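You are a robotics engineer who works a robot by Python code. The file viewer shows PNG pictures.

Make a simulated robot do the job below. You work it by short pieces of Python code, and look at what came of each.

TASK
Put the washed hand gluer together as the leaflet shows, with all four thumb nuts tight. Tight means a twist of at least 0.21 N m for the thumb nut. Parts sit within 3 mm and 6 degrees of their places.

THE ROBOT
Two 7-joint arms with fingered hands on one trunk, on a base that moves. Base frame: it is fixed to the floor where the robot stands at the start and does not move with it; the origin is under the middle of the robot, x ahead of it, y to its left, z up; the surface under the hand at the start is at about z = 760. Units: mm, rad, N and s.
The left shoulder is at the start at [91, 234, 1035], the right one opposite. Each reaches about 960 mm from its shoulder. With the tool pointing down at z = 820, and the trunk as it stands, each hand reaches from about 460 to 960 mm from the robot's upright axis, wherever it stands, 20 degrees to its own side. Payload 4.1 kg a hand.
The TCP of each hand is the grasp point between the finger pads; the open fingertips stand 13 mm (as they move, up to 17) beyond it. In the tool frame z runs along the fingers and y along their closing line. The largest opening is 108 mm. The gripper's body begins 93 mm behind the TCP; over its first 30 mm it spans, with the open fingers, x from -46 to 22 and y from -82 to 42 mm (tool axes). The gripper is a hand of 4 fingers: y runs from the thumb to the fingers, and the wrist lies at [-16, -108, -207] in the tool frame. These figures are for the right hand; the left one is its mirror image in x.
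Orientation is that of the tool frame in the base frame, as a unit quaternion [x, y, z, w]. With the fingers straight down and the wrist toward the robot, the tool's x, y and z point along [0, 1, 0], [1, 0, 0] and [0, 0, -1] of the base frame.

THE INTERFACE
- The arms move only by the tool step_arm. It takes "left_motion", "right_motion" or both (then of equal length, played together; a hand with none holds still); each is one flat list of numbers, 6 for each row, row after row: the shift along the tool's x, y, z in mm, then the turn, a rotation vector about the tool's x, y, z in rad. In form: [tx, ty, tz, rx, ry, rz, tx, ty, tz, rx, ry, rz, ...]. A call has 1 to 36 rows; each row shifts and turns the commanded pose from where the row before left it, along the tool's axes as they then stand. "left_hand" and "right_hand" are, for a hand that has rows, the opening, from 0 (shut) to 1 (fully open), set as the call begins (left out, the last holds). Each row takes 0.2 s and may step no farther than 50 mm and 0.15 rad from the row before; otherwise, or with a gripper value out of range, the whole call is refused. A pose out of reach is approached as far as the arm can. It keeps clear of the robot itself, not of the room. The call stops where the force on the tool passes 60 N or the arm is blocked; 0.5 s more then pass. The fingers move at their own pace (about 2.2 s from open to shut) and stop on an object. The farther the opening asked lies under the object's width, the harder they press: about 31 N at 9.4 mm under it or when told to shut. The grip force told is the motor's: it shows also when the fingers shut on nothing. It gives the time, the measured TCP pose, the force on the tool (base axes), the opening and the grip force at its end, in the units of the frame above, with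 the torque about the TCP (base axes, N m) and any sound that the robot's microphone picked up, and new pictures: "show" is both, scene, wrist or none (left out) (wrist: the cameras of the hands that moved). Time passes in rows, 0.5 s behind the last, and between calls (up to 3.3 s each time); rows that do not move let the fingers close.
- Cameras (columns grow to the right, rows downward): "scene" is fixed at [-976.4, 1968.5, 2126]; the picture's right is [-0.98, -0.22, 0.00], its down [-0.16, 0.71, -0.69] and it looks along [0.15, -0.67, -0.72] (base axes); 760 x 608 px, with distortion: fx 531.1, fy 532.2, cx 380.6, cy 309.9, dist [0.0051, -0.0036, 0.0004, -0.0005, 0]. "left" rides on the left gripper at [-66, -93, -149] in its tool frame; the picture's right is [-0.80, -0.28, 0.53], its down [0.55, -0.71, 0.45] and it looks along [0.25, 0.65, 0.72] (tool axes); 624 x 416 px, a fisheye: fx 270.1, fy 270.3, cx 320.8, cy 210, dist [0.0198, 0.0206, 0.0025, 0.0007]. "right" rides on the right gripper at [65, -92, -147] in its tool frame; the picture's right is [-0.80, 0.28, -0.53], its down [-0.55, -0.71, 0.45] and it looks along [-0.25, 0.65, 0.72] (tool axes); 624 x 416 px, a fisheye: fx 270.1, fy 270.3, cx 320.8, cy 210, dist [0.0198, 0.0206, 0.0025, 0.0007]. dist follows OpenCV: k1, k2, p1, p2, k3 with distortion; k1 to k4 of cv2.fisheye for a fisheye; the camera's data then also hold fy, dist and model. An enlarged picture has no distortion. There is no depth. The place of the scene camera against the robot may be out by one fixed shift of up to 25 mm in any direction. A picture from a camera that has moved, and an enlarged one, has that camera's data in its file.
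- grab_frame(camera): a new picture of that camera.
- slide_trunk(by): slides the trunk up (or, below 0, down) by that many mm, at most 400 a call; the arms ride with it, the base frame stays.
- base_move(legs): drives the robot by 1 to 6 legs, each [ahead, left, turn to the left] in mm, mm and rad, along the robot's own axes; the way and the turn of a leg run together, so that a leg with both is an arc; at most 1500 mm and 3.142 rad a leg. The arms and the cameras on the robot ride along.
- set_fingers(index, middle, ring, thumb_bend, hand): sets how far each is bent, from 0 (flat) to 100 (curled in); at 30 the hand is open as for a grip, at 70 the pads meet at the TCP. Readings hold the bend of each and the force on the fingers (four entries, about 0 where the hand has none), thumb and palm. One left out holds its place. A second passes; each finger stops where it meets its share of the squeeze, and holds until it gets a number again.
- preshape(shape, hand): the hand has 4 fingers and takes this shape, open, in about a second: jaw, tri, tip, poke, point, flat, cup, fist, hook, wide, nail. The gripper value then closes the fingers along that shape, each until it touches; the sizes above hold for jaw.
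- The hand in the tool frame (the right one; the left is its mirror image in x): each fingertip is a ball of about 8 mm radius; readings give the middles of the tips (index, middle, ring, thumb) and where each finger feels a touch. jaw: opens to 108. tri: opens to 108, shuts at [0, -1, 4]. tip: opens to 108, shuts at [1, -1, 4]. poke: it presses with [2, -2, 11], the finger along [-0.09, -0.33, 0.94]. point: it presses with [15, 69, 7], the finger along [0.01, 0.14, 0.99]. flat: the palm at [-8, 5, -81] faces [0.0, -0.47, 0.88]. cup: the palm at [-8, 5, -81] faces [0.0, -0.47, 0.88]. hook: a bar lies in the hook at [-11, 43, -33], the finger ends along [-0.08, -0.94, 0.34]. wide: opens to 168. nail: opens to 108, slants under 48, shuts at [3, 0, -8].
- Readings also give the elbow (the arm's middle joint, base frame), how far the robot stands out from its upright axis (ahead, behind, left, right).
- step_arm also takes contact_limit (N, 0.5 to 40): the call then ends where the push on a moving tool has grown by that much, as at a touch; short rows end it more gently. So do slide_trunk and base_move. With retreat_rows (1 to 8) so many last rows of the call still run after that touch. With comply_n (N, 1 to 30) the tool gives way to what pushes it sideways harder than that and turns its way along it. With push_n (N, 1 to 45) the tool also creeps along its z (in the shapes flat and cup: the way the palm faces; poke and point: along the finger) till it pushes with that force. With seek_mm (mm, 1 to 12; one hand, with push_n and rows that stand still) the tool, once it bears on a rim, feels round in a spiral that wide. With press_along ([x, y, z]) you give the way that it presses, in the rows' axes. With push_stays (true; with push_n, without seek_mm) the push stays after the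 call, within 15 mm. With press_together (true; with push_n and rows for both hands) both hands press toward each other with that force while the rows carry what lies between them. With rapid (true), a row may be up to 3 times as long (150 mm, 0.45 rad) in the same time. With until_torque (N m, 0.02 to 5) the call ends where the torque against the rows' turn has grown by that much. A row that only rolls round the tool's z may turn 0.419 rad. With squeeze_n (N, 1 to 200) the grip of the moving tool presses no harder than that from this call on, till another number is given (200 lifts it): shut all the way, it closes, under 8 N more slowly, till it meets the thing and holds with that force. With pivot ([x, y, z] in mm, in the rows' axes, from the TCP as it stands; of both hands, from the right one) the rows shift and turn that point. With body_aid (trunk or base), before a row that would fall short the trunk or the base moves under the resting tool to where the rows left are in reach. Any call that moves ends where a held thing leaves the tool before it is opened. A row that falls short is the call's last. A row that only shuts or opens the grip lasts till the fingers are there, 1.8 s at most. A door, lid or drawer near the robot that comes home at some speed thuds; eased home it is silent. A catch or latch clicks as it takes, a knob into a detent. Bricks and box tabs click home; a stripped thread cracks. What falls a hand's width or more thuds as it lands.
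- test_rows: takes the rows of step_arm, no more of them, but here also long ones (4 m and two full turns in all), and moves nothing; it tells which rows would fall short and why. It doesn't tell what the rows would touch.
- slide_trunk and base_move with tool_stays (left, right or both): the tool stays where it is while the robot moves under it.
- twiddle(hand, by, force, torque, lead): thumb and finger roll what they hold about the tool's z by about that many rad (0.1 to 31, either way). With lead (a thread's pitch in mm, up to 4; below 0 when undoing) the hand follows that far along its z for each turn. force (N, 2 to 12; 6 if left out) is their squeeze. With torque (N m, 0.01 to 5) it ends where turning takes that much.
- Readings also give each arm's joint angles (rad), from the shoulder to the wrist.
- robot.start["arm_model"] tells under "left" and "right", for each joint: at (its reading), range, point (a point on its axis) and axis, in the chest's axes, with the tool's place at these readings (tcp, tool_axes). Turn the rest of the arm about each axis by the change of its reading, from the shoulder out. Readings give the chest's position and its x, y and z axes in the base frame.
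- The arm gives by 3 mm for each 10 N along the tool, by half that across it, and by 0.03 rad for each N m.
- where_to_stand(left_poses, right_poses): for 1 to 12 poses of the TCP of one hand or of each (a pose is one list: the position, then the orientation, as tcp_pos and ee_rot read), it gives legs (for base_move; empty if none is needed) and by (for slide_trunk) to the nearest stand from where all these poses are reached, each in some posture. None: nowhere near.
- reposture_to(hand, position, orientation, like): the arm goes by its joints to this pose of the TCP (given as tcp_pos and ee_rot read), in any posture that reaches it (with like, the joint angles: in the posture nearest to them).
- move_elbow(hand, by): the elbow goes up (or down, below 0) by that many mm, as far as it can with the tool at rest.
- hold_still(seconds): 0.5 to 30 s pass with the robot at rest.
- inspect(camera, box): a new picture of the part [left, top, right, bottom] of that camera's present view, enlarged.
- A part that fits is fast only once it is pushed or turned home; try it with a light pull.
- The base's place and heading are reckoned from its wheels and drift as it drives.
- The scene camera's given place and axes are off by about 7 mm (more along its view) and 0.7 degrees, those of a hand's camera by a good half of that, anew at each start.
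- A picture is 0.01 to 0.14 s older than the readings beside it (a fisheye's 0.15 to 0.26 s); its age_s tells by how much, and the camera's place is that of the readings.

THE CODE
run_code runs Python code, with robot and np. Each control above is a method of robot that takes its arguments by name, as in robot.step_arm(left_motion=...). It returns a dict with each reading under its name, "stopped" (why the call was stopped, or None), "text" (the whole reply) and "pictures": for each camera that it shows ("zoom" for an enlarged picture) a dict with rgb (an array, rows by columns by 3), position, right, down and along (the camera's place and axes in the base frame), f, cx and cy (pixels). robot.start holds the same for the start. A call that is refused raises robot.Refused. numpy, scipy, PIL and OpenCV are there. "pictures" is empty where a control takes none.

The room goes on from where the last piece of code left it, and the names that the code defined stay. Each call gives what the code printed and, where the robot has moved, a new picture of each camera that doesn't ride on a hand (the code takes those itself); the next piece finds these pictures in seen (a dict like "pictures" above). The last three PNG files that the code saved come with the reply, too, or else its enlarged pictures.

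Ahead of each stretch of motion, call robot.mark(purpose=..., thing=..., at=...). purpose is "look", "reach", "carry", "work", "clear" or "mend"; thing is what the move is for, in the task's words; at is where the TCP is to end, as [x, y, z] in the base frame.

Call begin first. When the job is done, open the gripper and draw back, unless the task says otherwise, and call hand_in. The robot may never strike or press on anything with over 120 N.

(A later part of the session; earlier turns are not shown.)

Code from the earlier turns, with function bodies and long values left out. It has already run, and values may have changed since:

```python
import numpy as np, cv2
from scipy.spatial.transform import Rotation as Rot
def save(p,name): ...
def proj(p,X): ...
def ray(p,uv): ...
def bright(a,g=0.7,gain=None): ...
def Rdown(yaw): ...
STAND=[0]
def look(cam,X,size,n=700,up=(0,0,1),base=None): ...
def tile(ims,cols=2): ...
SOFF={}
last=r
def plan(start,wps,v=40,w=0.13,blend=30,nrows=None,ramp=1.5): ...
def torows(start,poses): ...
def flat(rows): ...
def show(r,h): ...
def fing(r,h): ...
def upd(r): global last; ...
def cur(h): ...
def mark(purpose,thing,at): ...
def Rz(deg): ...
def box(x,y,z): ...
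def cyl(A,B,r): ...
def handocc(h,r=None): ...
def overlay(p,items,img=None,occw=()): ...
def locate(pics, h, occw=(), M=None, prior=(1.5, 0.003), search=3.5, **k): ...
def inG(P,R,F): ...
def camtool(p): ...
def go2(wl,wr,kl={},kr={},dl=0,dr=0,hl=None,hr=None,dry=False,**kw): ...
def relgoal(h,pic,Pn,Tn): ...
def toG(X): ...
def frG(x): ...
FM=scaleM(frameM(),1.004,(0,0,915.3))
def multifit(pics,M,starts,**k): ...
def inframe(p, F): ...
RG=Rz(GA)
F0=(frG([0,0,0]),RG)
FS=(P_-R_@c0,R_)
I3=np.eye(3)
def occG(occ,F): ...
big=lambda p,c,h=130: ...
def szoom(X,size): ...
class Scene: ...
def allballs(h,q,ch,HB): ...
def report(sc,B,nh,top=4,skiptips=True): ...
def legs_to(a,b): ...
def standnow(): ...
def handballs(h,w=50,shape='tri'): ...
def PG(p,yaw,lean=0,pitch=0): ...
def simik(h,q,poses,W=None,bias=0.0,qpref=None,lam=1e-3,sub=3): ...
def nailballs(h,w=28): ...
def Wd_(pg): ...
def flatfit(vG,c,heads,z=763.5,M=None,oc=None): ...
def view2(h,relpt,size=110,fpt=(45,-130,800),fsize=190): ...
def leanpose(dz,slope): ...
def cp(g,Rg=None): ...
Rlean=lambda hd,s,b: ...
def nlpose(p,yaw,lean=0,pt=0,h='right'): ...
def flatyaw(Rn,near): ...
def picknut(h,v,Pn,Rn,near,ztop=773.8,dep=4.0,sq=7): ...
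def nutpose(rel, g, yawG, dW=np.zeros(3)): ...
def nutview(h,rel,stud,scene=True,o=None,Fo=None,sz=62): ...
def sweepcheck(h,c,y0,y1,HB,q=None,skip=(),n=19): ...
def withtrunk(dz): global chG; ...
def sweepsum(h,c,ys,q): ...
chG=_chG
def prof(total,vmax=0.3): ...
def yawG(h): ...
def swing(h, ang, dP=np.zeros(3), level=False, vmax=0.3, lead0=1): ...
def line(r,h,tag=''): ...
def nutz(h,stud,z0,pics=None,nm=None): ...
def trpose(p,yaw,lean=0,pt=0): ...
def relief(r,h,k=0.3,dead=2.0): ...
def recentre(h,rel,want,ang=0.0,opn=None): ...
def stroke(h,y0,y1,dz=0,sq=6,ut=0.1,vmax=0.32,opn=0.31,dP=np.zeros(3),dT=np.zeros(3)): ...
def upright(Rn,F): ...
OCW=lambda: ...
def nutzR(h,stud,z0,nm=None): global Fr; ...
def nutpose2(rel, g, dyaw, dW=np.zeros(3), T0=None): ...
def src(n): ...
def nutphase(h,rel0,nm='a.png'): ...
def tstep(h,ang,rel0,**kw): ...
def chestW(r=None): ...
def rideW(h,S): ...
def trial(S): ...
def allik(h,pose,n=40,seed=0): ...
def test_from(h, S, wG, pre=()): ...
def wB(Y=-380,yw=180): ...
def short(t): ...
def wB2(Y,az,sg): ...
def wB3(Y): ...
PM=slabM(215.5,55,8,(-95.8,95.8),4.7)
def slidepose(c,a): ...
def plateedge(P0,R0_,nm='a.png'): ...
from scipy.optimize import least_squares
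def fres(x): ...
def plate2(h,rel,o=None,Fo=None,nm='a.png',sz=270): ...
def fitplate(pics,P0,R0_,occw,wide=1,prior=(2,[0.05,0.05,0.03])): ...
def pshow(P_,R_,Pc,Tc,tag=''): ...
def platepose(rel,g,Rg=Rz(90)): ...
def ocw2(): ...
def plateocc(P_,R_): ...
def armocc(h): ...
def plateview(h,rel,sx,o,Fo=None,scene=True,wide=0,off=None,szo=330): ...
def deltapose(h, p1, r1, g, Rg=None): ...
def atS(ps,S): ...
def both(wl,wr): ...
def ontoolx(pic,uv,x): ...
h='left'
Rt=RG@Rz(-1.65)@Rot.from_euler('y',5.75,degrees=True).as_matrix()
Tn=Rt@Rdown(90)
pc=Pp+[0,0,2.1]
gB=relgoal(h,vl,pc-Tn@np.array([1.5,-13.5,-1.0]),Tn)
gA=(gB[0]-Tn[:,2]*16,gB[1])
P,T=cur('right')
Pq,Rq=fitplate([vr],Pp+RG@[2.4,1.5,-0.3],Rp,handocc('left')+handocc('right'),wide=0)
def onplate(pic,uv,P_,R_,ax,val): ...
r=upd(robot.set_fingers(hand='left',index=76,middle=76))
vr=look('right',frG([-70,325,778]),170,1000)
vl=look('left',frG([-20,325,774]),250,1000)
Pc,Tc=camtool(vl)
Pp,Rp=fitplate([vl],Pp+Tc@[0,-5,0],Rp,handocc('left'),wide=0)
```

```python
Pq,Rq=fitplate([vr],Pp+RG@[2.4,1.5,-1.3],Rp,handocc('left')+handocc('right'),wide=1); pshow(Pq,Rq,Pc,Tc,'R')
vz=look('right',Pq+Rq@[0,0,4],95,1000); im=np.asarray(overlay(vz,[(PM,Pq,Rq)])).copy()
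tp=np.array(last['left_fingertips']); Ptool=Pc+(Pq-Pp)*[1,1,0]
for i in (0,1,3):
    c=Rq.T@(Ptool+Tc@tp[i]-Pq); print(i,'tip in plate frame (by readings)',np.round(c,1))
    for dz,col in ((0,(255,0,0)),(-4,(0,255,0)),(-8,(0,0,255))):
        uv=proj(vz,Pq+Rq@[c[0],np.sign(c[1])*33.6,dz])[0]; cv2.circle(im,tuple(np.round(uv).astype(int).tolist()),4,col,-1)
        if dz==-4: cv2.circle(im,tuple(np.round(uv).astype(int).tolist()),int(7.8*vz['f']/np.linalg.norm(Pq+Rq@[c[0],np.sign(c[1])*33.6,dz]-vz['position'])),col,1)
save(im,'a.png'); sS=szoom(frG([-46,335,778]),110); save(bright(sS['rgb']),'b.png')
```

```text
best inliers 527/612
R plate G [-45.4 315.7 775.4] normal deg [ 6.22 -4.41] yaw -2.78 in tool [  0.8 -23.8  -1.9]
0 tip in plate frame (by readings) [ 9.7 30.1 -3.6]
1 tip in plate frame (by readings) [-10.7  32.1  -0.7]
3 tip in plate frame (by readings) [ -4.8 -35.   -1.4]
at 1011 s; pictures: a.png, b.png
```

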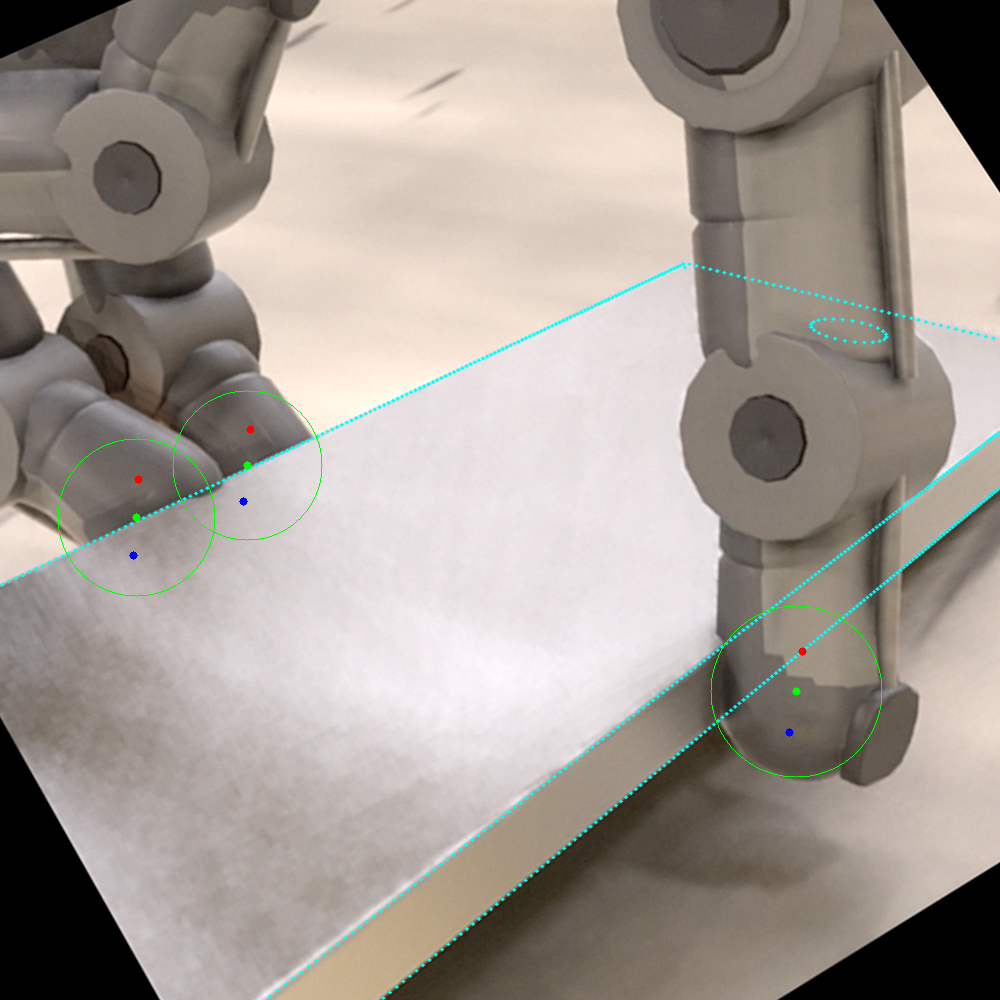

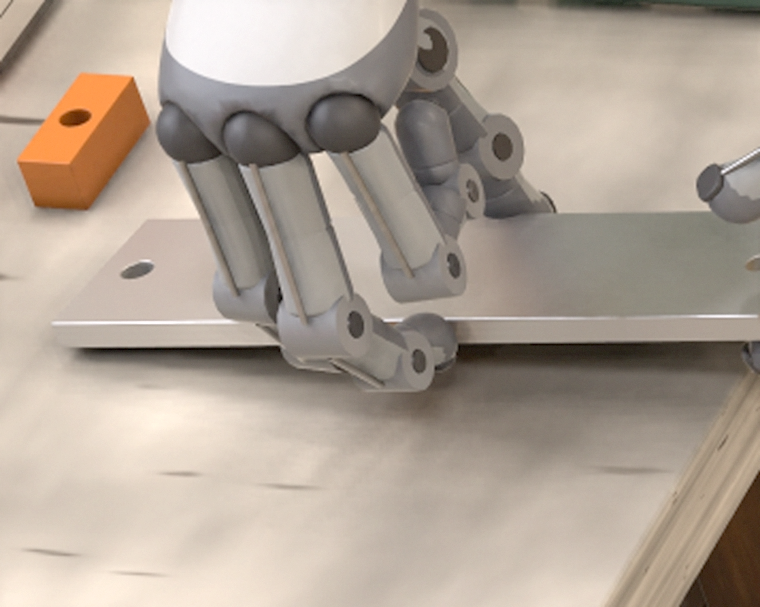

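```python
rel=(Tc.T@((Pp+Pq)/2-Pc)*[1,1,1],Tc.T@Rot.from_matrix([Rp,Rq]).mean().as_matrix()); print(np.round(rel[0],1))
P,T=cur('right'); gl=platepose(rel,[-46,316,786],Rz(-2.5))
mark('carry','grey plate (back)',frG([80,0,842]))
r=go2([gl],[(P-T[:,2]*45,T)],kl=dict(v=4,w=0.035,ramp=1.5),kr=dict(v=12,ramp=1.5),dl=2); fing(r,h); print(r['left_touch'])
def chk(tag):
    global rel,vl,vr,Pp,Rp
    P,T=cur(h); P0,R0_=P+T@rel[0],T@rel[1]
    vl=look('left',P0+R0_@[25,0,0],260,1000); Pc,Tc=camtool(vl); P0,R0_=Pc+Tc@rel[0],Tc@rel[1]
    Pp,Rp=fitplate([vl],P0,R0_,handocc('left'),wide=1); pshow(Pp,Rp,Pc,Tc,tag); print('   turn in hand',np.round(Rot.from_matrix((Tc.T@Rp)@rel[1].T).as_rotvec(degrees=True),2))
chk('L'); vr=look('right',Pp,200,1000); Pq,Rq=fitplate([vr],Pp+RG@[1,0,0],Rp,handocc('left')+handocc('right'),wide=1); pshow(Pq,Rq,*camtool(vl),'R')
save(tile([overlay(vr,[(PM,Pq,Rq)],occw=handocc('left')),overlay(vl,[(PM,Pp,Rp)],occw=handocc('left'))]),'a.png')
```

```text
[  0.9 -23.3  -2.1]
t 1012.9 left P [338.3 294.8 787.6] yaw 94.62 z-axis [0.023, -0.085, -0.996] w 53.5 grip 18.0 F [0.2, 0.2, -3.6] M [0.08, -0.01, -0.01] | stopped: None
   > left joints allow a turn about the tool's z of: [1.92, -4.363]
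   > right joints allow a turn about the tool's z of: [3.142, -1.396]
   rows 8 err [-0.93 -0.4   1.18] [-0.7 -4.5  0.4]
t 1012.9 right P [199.3 250.9 800.4] yaw -108.03 z-axis [0.898, 0.441, -0.004] w 29.6 grip 0.0 F [0.5, 0.5, -0.3] M [-0.01, 0.01, 0.02] | stopped: None
   > left joints allow a turn about the tool's z of: [1.92, -4.363]
   > right joints allow a turn about the tool's z of: [3.142, -1.396]
   rows 8 err [1.98 0.36 0.88] [ 1.6 -2.7 -1.2]
   tips [[-9.3, 7.3, -0.3], [11.1, 9.5, -3.4], [27.1, -8.5, -59.8], [6.6, -57.5, 1.9]] ff [9.4, 9.0, 0.0, 0.1, 18.1, 0.0] bend [71.0, 72.0, 95.0, 37.0] q [1.642, 0.703, -1.67, 1.187, -1.693, 1.686, -0.82]
[[-8.3, 2.4, 0.5], [10.6, 4.3, -3.0], None, [5.5, -52.1, -2.9]]
best inliers 439/533
L plate G [-49.4 314.8 788.6] normal deg [-0.31  1.11] yaw -3.19 in tool [  2.4 -24.1  -5.3]
   turn in hand [1.17 0.03 0.54]
best inliers 479/608
R plate G [-45.9 316.6 787.2] normal deg [ 0.79 -0.07] yaw -3.53 in tool [ -1. -22.  -4.]
at 1013 s; pictures: scene, a.png
```

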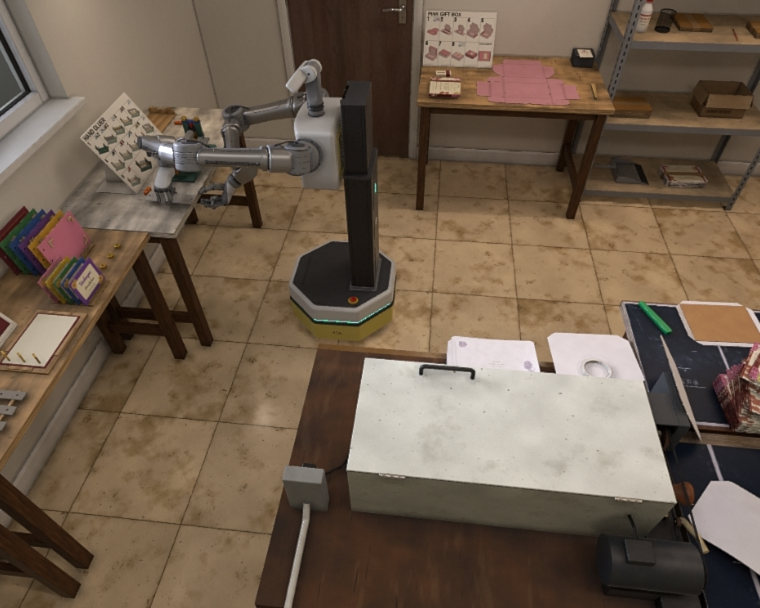

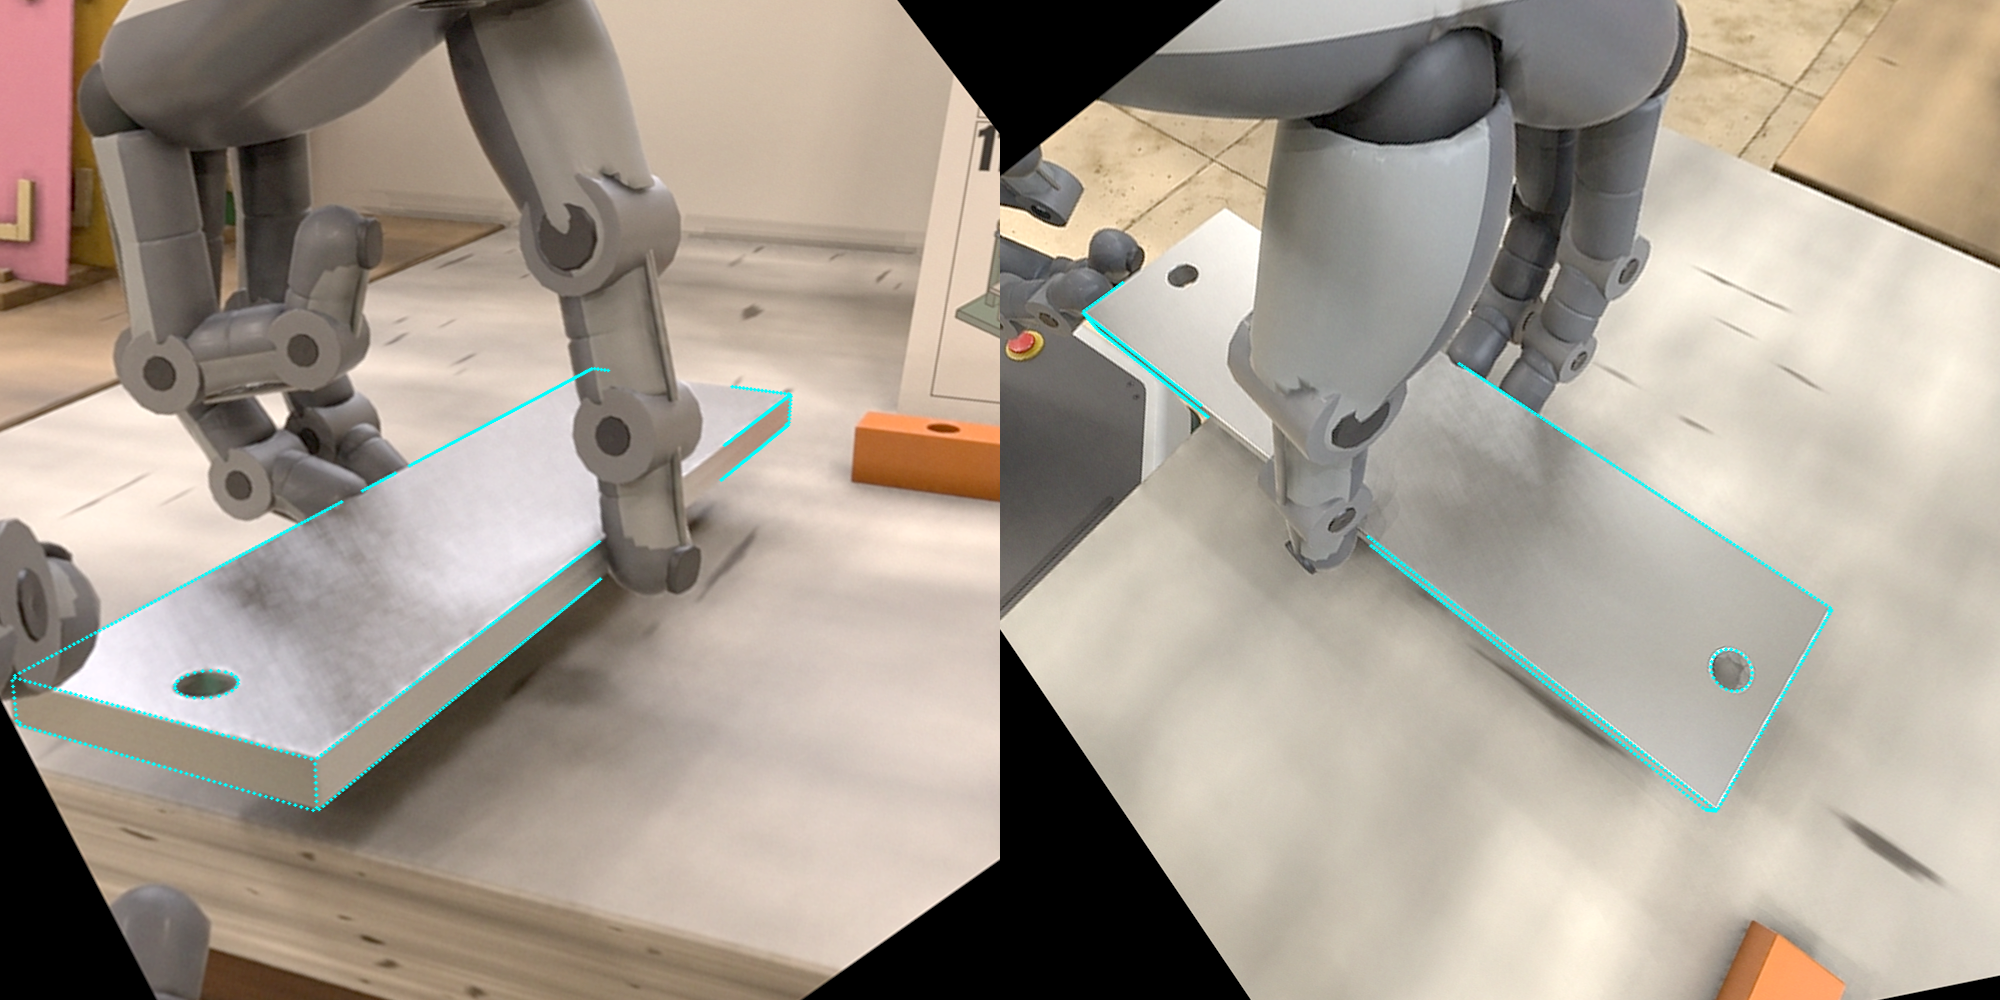

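```python
rel=(np.array([0.7,-23.0,-4.0]),Rot.from_matrix([camtool(vl)[1].T@Rp,camtool(vl)[1].T@Rq]).mean().as_matrix())
def hcheck(h,ps,w,skip=(),top=3):
    HB=nailballs(h,w); B=HB.copy(); B[:,:3]=np.array([toG(x) for x in ps[0]+HB[:,:3]@ps[1].T]); return report(Scene(skip),B,len(B),top)
for h_,y in (('right',-95.8),('left',95.8)):
    for yw in (90,-90):
        for ln in (15,25):
            sg=1 if yw==90 else -1
            print(h_,yw,ln,hcheck(h_,nlpose([-58.8,y,846],yw,sg*ln,0,h_),26,skip=('pin-1-1','pin-1+1')))
for yw,ln in ((-2,25),(-2,15),(178,-25),(178,25)): print('pick L',yw,ln,hcheck('left',nlpose([96,252,766],yw,ln,0,'left'),26,skip=('orangeL',)))
for yw,ln in ((93,25),(-87,-25)): print('pick R',yw,ln,hcheck('right',nlpose([186,-365,766],yw,ln,0,'right'),26,skip=('orangeR',)))
```

```text
right 90 15 [(1.2, 'plateR', 0), (7.5, 'post-1-1', 37), (12.1, 'nRF', 33)]
right 90 25 [(1.1, 'plateR', 0), (8.4, 'post-1-1', 37), (15.2, 'nRF', 33)]
right -90 15 [(2.2, 'plateR', 34), (5.4, 'post-1-1', 3), (10.9, 'barR', 7)]
right -90 25 [(2.2, 'plateR', 34), (6.7, 'post-1-1', 3), (18.9, 'barR', 7)]
left 90 15 [(2.2, 'plateR', 34), (5.4, 'post-1+1', 3), (10.9, 'barL', 7)]
left 90 25 [(2.2, 'plateR', 34), (6.7, 'post-1+1', 3), (18.9, 'barL', 7)]
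left -90 15 [(1.2, 'plateR', 0), (7.5, 'post-1+1', 37), (12.1, 'nLF', 33)]
left -90 25 [(1.1, 'plateR', 0), (8.4, 'post-1+1', 37), (15.2, 'nLF', 33)]
pick L -2 25 [(1.1, 'table', 0), (1.2, 'leaflet', 3), (5.2, 'foot', 3)]
pick L -2 15 [(0.8, 'table', 0), (1.2, 'leaflet', 3), (5.0, 'foot', 3)]
pick L 178 -25 [(-4.5, 'leaflet', 37), (0.1, 'table', 0), (1.6, 'foot', 37)]
pick L 178 25 [(-8.1, 'leaflet', 56), (1.1, 'table', 0), (1.8, 'foot', 37)]
pick R 93 25 [(0.1, 'table', 0), (43.9, 'cradle', 37), (60.1, 'rail2', 37)]
pick R -87 -25 [(1.1, 'table', 0), (42.9, 'cradle', 3), (61.6, 'rail2', 3)]
at 1013 s; pictures: none, as the robot has not moved
```

```python
S5=np.array([-560,110,0,0.])
def Rg_back(th): return Rot.from_euler('y',th,degrees=True).as_matrix()@Rz(-90)
print(np.round(Rg_back(8),2))
P,T=cur('left'); hov=platepose(rel,[80,0,965],Rg_back(6))
wl=[(P+[0,0,90],T),atS(hov,S5)]
after=[atS(platepose(rel,[78,0,856],Rg_back(6)),S5),atS(platepose(rel,[59,0,840],Rg_back(6)),S5)]
print('L',short(robot.test_rows(left_motion=flat(torows(cur('left'),wl+after)))['text']))
pickR=nlpose([186,-365,766],93,25,0,'right'); hovR=(pickR[0]+RG@[-45,0,110],pickR[1])
for mid in ([PG([-225,200,850],200,0,-70),PG([-220,-100,900],170,0,-30)],[PG([-215,200,860],190,0,-50),PG([-200,-150,900],150,15,0)],[PG([-215,100,870],200,0,-60),PG([-150,-250,890],150,15,-15)]):
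    wr=mid+[atS(hovR,S5)]
    print('R',short(robot.test_rows(right_motion=flat(torows(cur('right'),wr+[atS(pickR,S5),atS(nlpose([20,-250,960],90,25,0,'right'),S5),atS(nlpose([-58.8,-95.8,880],90,25,0,'right'),S5),atS(nlpose([-58.8,-95.8,846],90,25,0,'right'),S5)])))['text']))
    go2(wl,wr,kl=dict(v=22,w=0.1,blend=40,ramp=2.5),kr=dict(v=42,w=0.135,blend=60,ramp=2),dl=2,dry=True)
```

```text
[[ 0.    0.99  0.14]
 [-1.    0.    0.  ]
 [-0.   -0.14  0.99]]
L every row is in reach
R every row is in reach
24 every row is in reach
left fingertips at the last pose, as now bent (base frame): [[347.0, -8.0, 966.0], [345.0, 12.0, 967.0], [336.0, 28.0, 1026.0], [279.0, -2.0, 975.0]]
right fingertips at the last pose, as now bent (base frame): [[412.0, -337.0, 867.0], [429.0, -334.0, 876.0], [423.0, -366.0, 941.0], [429.0, -380.0, 873.0]]
R every row is in reach
24 every row is in reach
left fingertips at the last pose, as now bent (base frame): [[347.0, -8.0, 966.0], [345.0, 12.0, 967.0], [336.0, 28.0, 1026.0], [279.0, -2.0, 975.0]]
right fingertips at the last pose, as now bent (base frame): [[412.0, -337.0, 867.0], [429.0, -334.0, 876.0], [423.0, -366.0, 942.0], [429.0, -380.0, 874.0]]
R every row is in reach
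24 every row is in reach
left fingertips at the last pose, as now bent (base frame): [[347.0, -8.0, 966.0], [345.0, 12.0, 967.0], [336.0, 28.0, 1026.0], [279.0, -2.0, 975.0]]
right fingertips at the last pose, as now bent (base frame): [[412.0, -337.0, 867.0], [429.0, -334.0, 876.0], [423.0, -366.0, 942.0], [429.0, -380.0, 874.0]]
at 1013 s; pictures: scene
```

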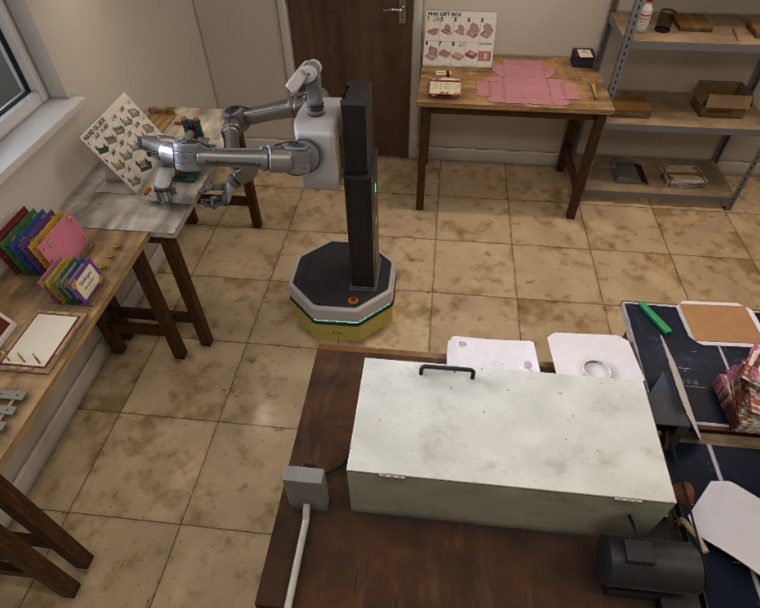

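```python
wl=[(P+[0,0,120],T),atS(platepose(rel,[80,200,965],Rz(35)@Rg_back(4)),S5),atS(hov,S5)]
wr=[PG([-215,200,860],190,0,-50),PG([-200,-150,900],150,15,0),atS(hovR,S5)]
kl=dict(v=26,w=0.1,blend=60,ramp=2.5); kr=dict(v=42,w=0.135,blend=60,ramp=2)
def rows2poses(st,rows):
    Pq,Tq=st[0].copy(),st[1].copy(); out=[]
    for rw in rows: Pq=Pq+Tq@rw[:3]; Tq=Tq@Rot.from_rotvec(rw[3:]).as_matrix(); out.append((toG(Pq),RG.T@Tq))
    return out
rl=plan(cur('left'),wl,**kl); rr=plan(cur('right'),wr,**kr); dl=1; n=max(len(rl)+dl,len(rr)); z=lambda k: np.zeros((k,6))
rl=np.vstack([z(dl),rl,z(n-dl-len(rl))]); rr=np.vstack([rr,z(n-len(rr))]); pl=rows2poses(cur('left'),rl); pr=rows2poses(cur('right'),rr)
Ql=simik('left',last['left_joint angles'],pl); Qr=simik('right',last['right_joint angles'],pr)
pb=np.array([np.r_[rel[0]+rel[1]@[x,y,-4],4] for x in np.linspace(-104,104,21) for y in (-23.5,0,23.5)]); HBl=np.vstack([handballs('left',100,'tri'),pb]); HBr=handballs('right',30,'tri'); sc_=Scene(('plateL',))
for i in range(0,n,2):
    A=allballs('left',Ql[i],chG(),HBl)[2]; B=allballs('right',Qr[i],chG(),HBr)[2]; D=np.linalg.norm(A[:,None,:3]-B[None,:,:3],axis=2)-A[:,None,3]-B[None,:,3]
    print(i,np.round(pl[i][0]),np.round(pr[i][0]),'gap %.0f'%D.min(),report(sc_,A,len(HBl),1),report(sc_,B,len(HBr),1))
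print(short(robot.test_rows(left_motion=flat(rl),right_motion=flat(rr))['text']))
```

```text
0 [-45. 339. 783.] [-190.  305.  799.] gap 20 [(7.4, 'table', 10)] [(47.4, 'table', 0)]
2 [-45. 339. 803.] [-198.  269.  820.] gap 43 [(27.7, 'table', 10)] [(69.3, 'table', 0)]
4 [-46. 338. 854.] [-208.  225.  844.] gap 67 [(78.6, 'table', 10)] [(96.6, 'table', 0)]
6 [-50. 325. 899.] [-213.  165.  863.] gap 82 [(104.2, 'nLF', 38)] [(118.6, 'table', 0)]
8 [-55. 312. 917.] [-210.   85.  873.] gap 120 [(86.6, 'nLB', 119)] [(104.0, 'plateR', 32)]
10 [-62. 295. 931.] [-206.    1.  883.] gap 191 [(56.5, 'nLB', 119)] [(101.9, 'plateR', 32)]
12 [-69. 273. 944.] [-203.  -82.  892.] gap 252 [(33.9, 'nLF', 119)] [(101.1, 'plateR', 32)]
14 [-74. 247. 954.] [-185. -157.  897.] gap 294 [(35.2, 'nLF', 120)] [(102.3, 'nRF', 38)]
16 [-78. 206. 962.] [-144. -210.  891.] gap 270 [(41.4, 'nLF', 118)] [(95.2, 'nRF', 27)]
18 [-77. 155. 963.] [ -98. -258.  884.] gap 253 [(28.0, 'nLF', 0)] [(85.4, 'nRF', 23)]
20 [-76. 104. 962.] [ -52. -307.  877.] gap 250 [(21.1, 'nLF', 10)] [(100.8, 'knob', 13)]
22 [-75.  53. 962.] [ -29. -331.  874.] gap 230 [(52.2, 'nLF', 10)] [(100.1, 'table', 0)]
24 [-75.  33. 962.] [ -29. -331.  874.] gap 211 [(51.4, 'nLF', 64)] [(100.1, 'table', 0)]
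every row is in reach
at 1013 s; pictures: scene
```

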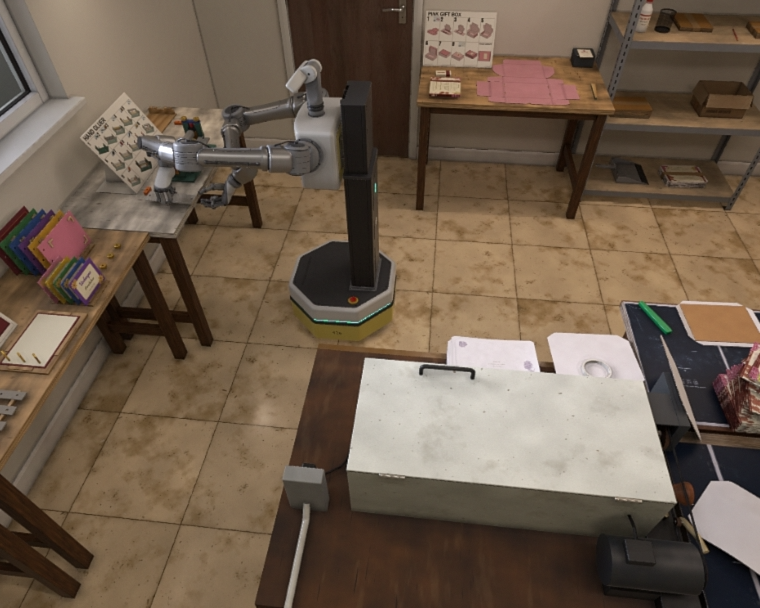

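```python
r=upd(robot.step_arm(left_motion=flat(rl),right_motion=flat(rr))); show(r,'left'); fing(r,'left'); show(r,'right')
if not r['stopped'] and r['left_finger forces'][4]>12:
    lg=legs_to(standnow(),S5); print(lg)
    r=upd(robot.base_move(legs=[[float(x) for x in lg]])); print(r['stopped']); STAND[0]=5; SOFF[5]=SOFF[4].copy(); print(standnow()); show(r,'left'); fing(r,'left')
vl=look('left',frG([50,-30,880]),330,1000); save(bright(vl['rgb']),'a.png'); vr=look('right',frG([40,0,860]),380,1000); save(bright(vr['rgb']),'b.png')
```

```text
t 1019.1 left P [342.3 -12.5 966. ] yaw 8.16 z-axis [-0.179, -0.048, -0.983] w 53.5 grip 17.9 F [-0.1, 0.1, -2.1] M [-0.01, -0.04, 0.04] | stopped: None
   > left joints allow a turn about the tool's z of: [0.698, -1.047]
   > right joints allow a turn about the tool's z of: [1.222, -4.538]
   tips [[-9.3, 7.3, -0.3], [11.1, 9.5, -3.4], [27.1, -8.5, -59.8], [6.6, -57.5, 1.9]] ff [9.2, 9.2, 0.1, 0.1, 17.9, 0.0] bend [72.0, 72.0, 95.0, 37.0] q [1.895, 0.438, -1.389, 1.096, -1.623, 1.415, -2.033]
t 1019.1 right P [ 426.4 -369.8  873.6] yaw 99.70 z-axis [0.413, 0.079, -0.907] w 29.6 grip 0.1 F [-0.1, -0.3, 0.1] M [0.07, -0.01, -0.01] | stopped: None
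   > left joints allow a turn about the tool's z of: [0.698, -1.047]
   > right joints allow a turn about the tool's z of: [1.222, -4.538]
[176.93 -26.56  -0.01]
None
[-560.97  110.45    0.03    2.57]
t 1020.9 left P [519.7 -22.6 967.4] yaw 7.82 z-axis [-0.175, -0.048, -0.983] w 53.5 grip 18.5 F [1.1, -0.2, -2.2] M [0.0, -0.06, -0.04] | stopped: None
   tips [[-9.3, 7.3, -0.3], [11.1, 9.5, -3.4], [27.1, -8.5, -59.8], [6.6, -57.5, 1.9]] ff [9.3, 9.1, 0.0, 0.0, 17.8, 0.0] bend [72.0, 72.0, 95.0, 37.0] q [1.897, 0.443, -1.389, 1.103, -1.623, 1.415, -2.03]
at 1021 s; pictures: scene, a.png, b.png
```

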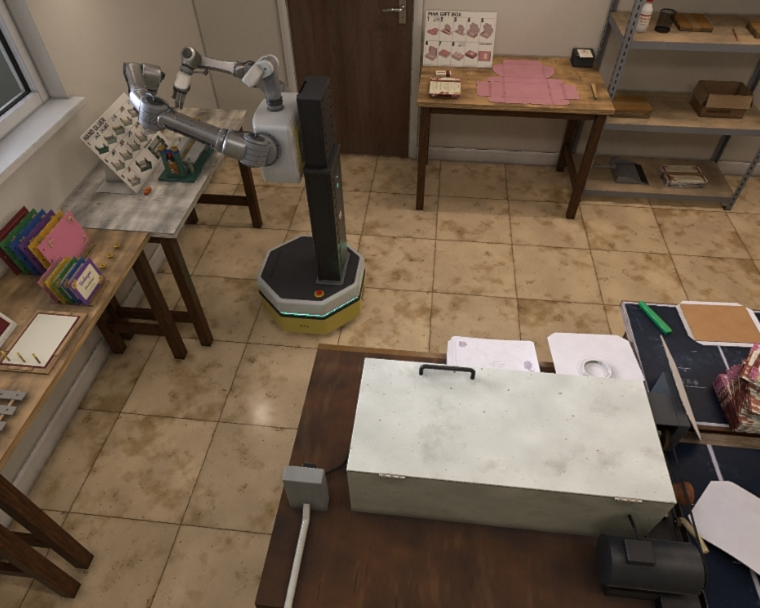

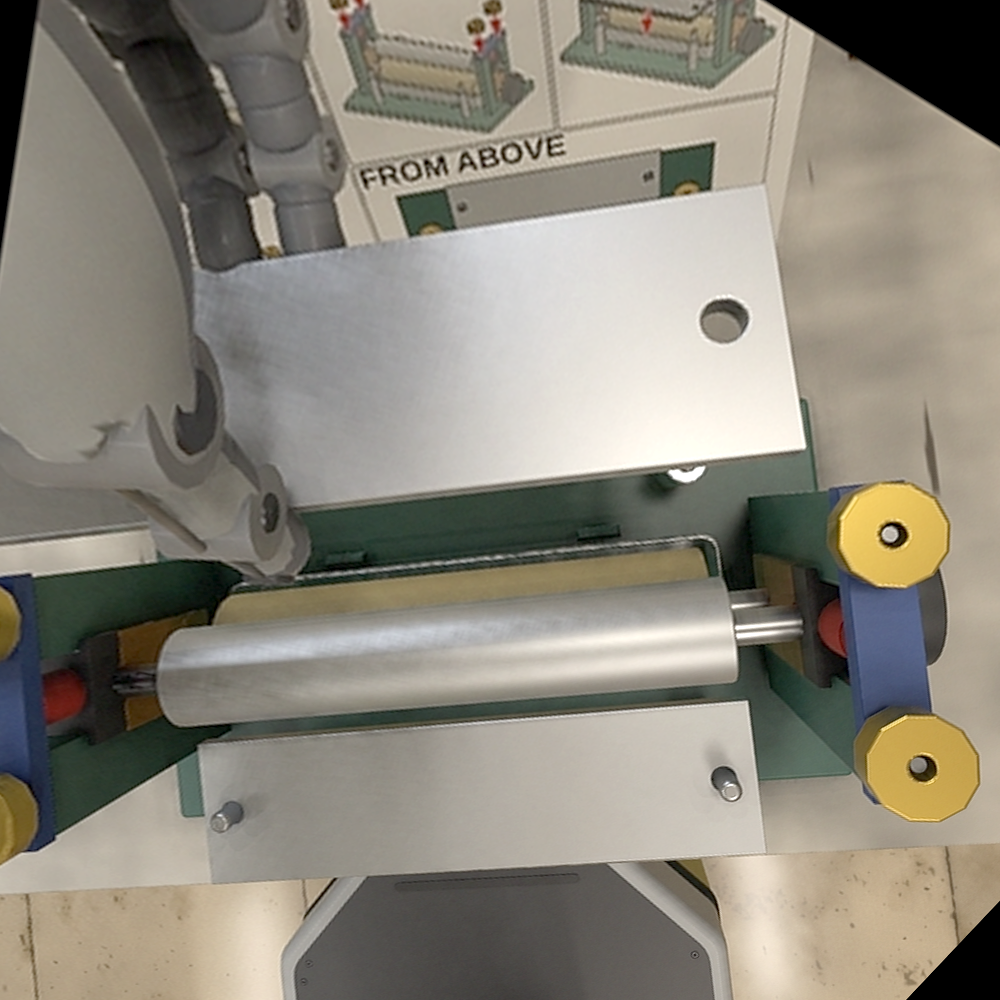

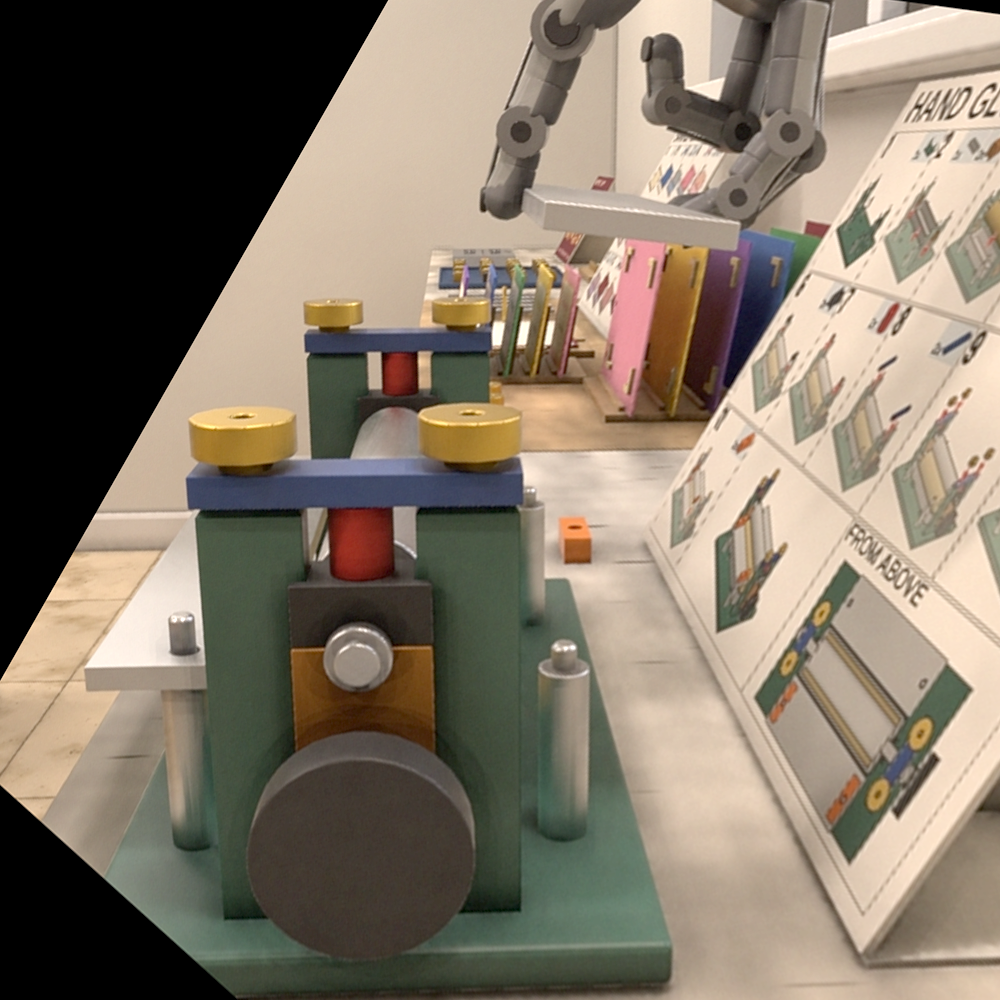

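```python
def regist(pic,pts,uv):
    f=lambda x: (proj(pic,np.array([frG(Rz(x[3])@p+x[:3]) for p in np.array(pts,float)]))-np.array(uv,float)).ravel()
    so=least_squares(lambda x: np.r_[f(x),x[2]*0.5,x[3]*3],np.zeros(4)); print(np.round(so.x,2),np.round(so.fun[:-2],1)); return so.x
xr=regist(vr,[[-29.8,-134.8,917.9],[29.8,-134.8,917.9],[-29.8,134.8,917.9],[29.8,134.8,917.9],[58.8,-95.8,836],[-58.8,-95.8,848],[58.8,95.8,836]],[(243,415),(470,411),(333,301),(462,299),(564,644),(181,616),(531,488)])
xl=regist(vl,[[29.8,-134.8,917.9],[-29.8,-134.8,917.9],[-58.8,-95.8,848],[-58.8,95.8,848]],[(892,534),(922,767),(731,791),(222,825)])
```

```text
[-2.49 -0.77  3.23 -0.04] [ 0.4 -0.9  0.8  1.5  1.8 -1.4  0.4  0.1 -0.2  1.7 -0.7 -1.7 -3.   0.7]
[-2.08 -1.12  2.13  0.32] [-0.   0.9 -0.  -0.8  0.4  0.1 -0.4 -0.3]
at 1021 s; pictures: none, as the robot has not moved
```

```python
FIXOCC=plateocc(frG([-58.8,0,836]),RG@Rz(90))
def backview(rel,wide=0,scene=True):
    h='left'; P,T=cur(h); P0,R0_=P+T@rel[0],T@rel[1]
    v=look(h,P0+RG@[-25,-55,-10],250,1000); Pc,Tc=camtool(v); P0,R0_=Pc+Tc@rel[0],Tc@rel[1]
    oc=ocw2()+plateocc(P0,R0_); F=locate([v],h,occw=oc,prior=(2,0.003),search=3,depth=2,quiet=True)
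    zc=toG(P0)[2]; a=look('right',frG([55,-60,(zc+845)/2]),max(150,(zc-845)*1.9),1000); aw=look('right',frG([10,-100,850]),220,1000)
    Fo=locate([aw,a],'right',occw=oc+handocc(h)+[cyl(frG([0,-180,812]),frG([0,-162,812]),30)],prior=(2,0.002),search=3,depth=2,quiet=True); pics=[inframe(v,F),inframe(a,Fo)]
    if scene: pics.append(inframe(szoom(P0,300),FS))
    p0,r0=inG(P0,R0_,F); ocG=occG(handocc(h)+ocw2(),F0)+[box((15,43),(s*127.8,s*141.8),(770,895)) for s in (1,-1)]+[box((-43,-15),(s*127.8,s*141.8),(770,895)) for s in (1,-1)]
    p1,r1=fitplate(pics,p0,r0,ocG,wide=wide)
    hs=[p1+r1@[x,0,-8] for x in (-95.8,95.8)]; hs.sort(key=lambda t:t[1]); pt,rt=inG(Pc,Tc,F)
    print('plate',np.round(p1,2),'tilt',np.round(np.degrees(r1[:2,2]),2),'yaw %.2f'%np.degrees(np.arctan2(r1[1,0],r1[0,0])),'\n hole foot - pin top: R',np.round(hs[0]-[58.8,-95.8,837],2),'L',np.round(hs[1]-[58.8,95.8,837],2),'\n in tool',np.round(rt.T@(p1-pt),2),'frames',np.round(F[0]+F[1]@[0,0,840]-frG([0,0,840]),1),np.round(Fo[0]+Fo[1]@[0,0,840]-frG([0,0,840]),1))
    ims=[overlay(x,[(FM,np.zeros(3),I3),(PM,p1,r1)],occw=ocG) for x in pics]
    save(tile(ims[:2]),'a.png')
    if scene: save(big(ims[-1],np.clip(proj(pics[-1],p1)[0],250,[510,357]),250),'b.png')
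    return v,p1,r1,F,(rt.T@(p1-pt),rt.T@r1),pics
v,p1,r1,F,rel2,pics=backview(rel,wide=1)
```

```text
best inliers 432/1453
plate [ 78.77   5.51 973.04] tilt [ 6.89 -2.35] yaw -90.01 
 hole foot - pin top: R [ 18.99   5.92 124.15] L [ 19.03   5.76 132.06] 
 in tool [  1.16 -23.89  -4.27] frames [-0.9 -1.2 -0.4] [-2.6 -0.1  3. ]
at 1021 s; pictures: a.png, b.png
```

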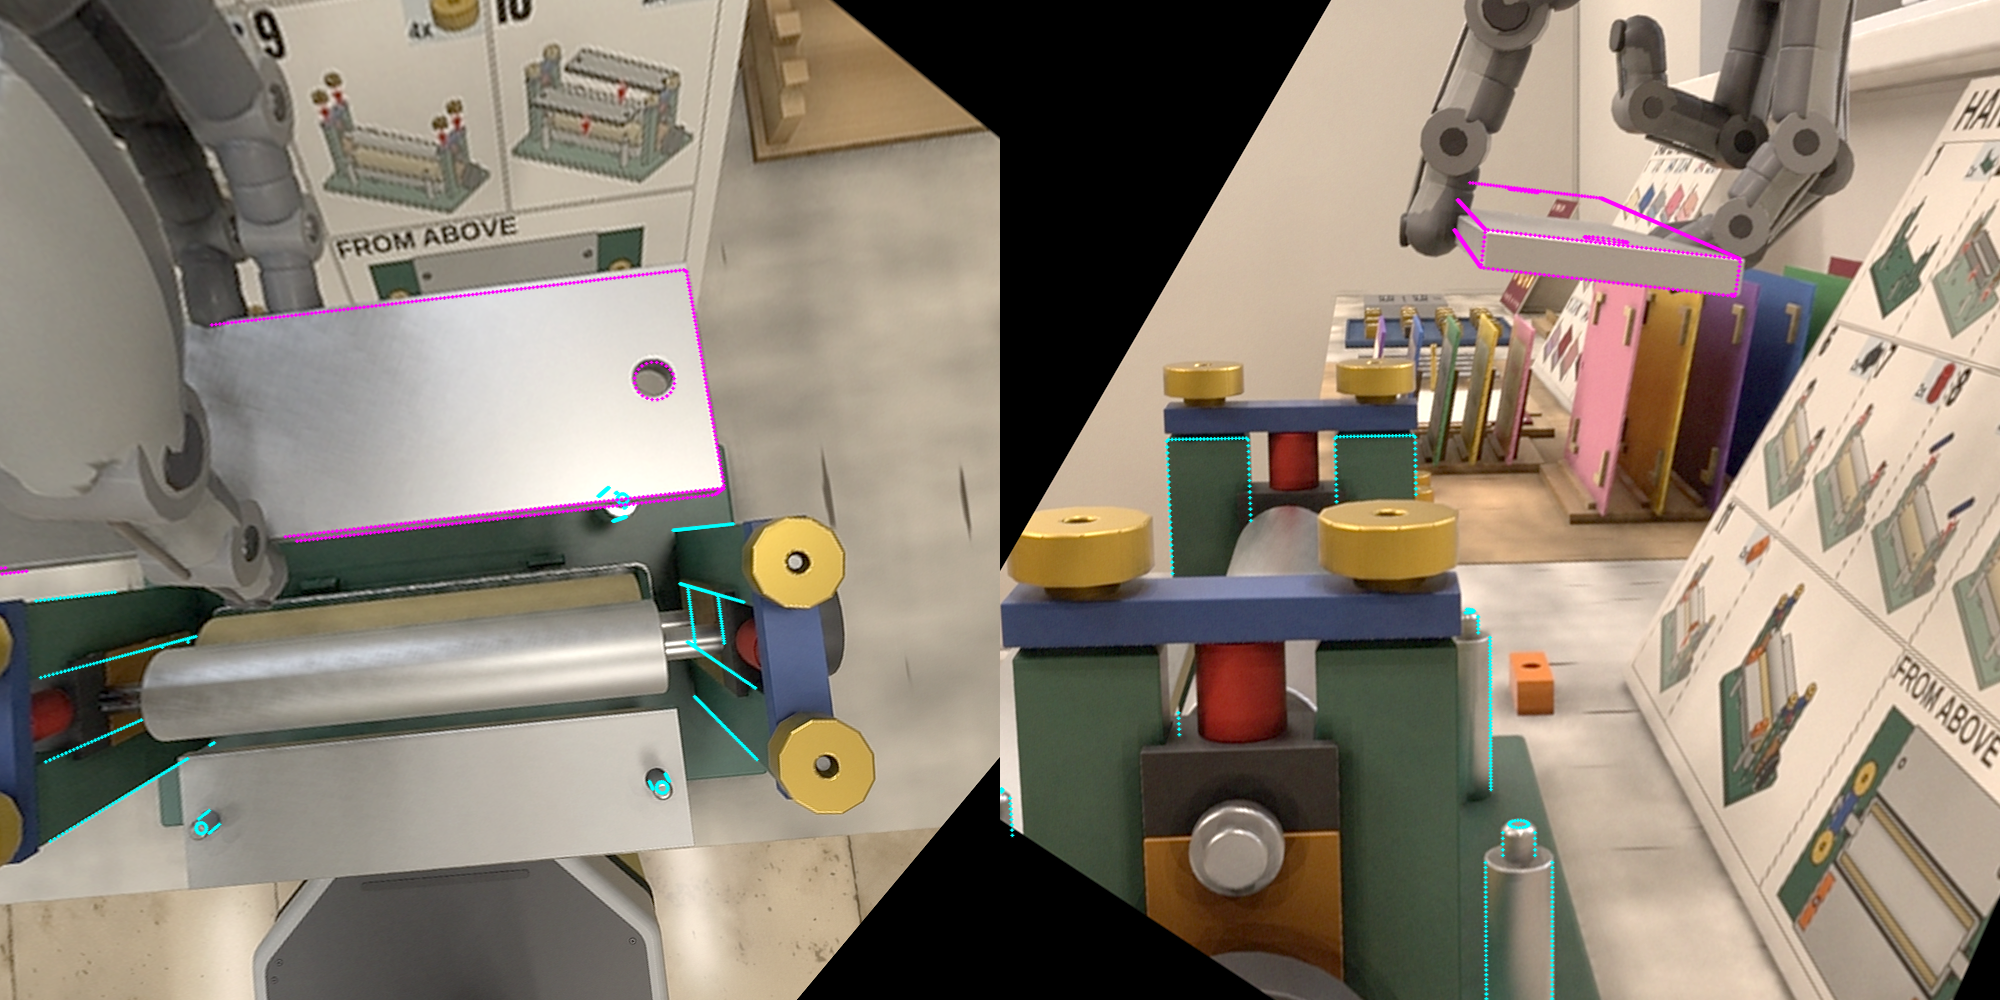

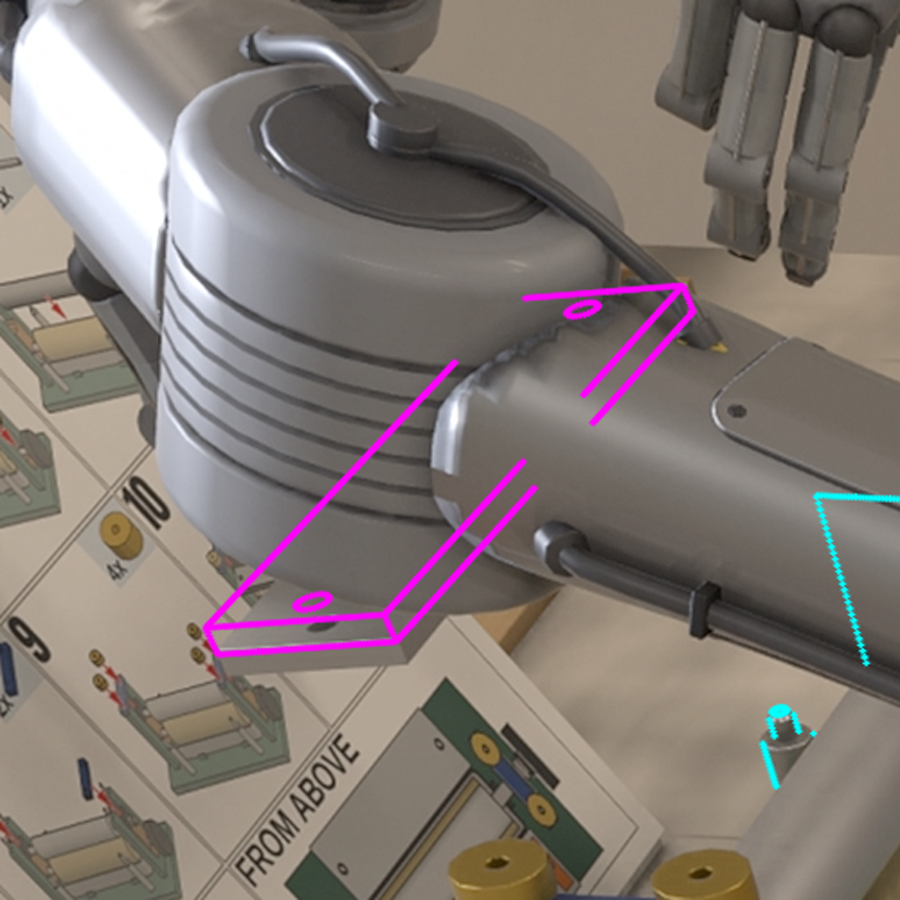

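```python
def fitplate2(pics,P0,R0_,occw,piv=(96,0,0),angs=(0,-1,1,-2,2,-3,3),prior=(2,[0.05,0.05,0.03])):
    piv=np.array(piv,float); st_=[]
    for b_ in angs:
        R_=R0_@Rot.from_euler('y',b_,degrees=True).as_matrix(); st_.append((P0+R0_@piv-R_@piv,R_))
    return multifit(pics,PM,st_,prior=prior,search=2.5,depth=0,occw=occw)
ocG=occG(handocc('left')+ocw2(),F0); p1,r1=fitplate2(pics,p1,r1,ocG); print(np.round(p1,2),np.round(np.degrees(r1[:2,2]),2),np.degrees(np.arctan2(r1[1,0],r1[0,0])))
Pc,Tc=camtool(v); pt_,rt_=inG(Pc,Tc,F); rel2=(rt_.T@(p1-pt_),rt_.T@r1); print(np.round(rel2[0],1),np.round(Rot.from_matrix(rel2[1]@rel[1].T).as_rotvec(degrees=True),2))
save(tile([overlay(x,[(PM,p1,r1)],occw=ocG) for x in pics[:2]]),'a.png')
```

```text
best inliers 399/1491
[ 78.54   4.98 978.22] [ 6.76 -5.38] -89.88637592652694
[  0.5 -25.1  -9.3] [ 0.5   5.58 -1.31]
at 1021 s; pictures: a.png
```

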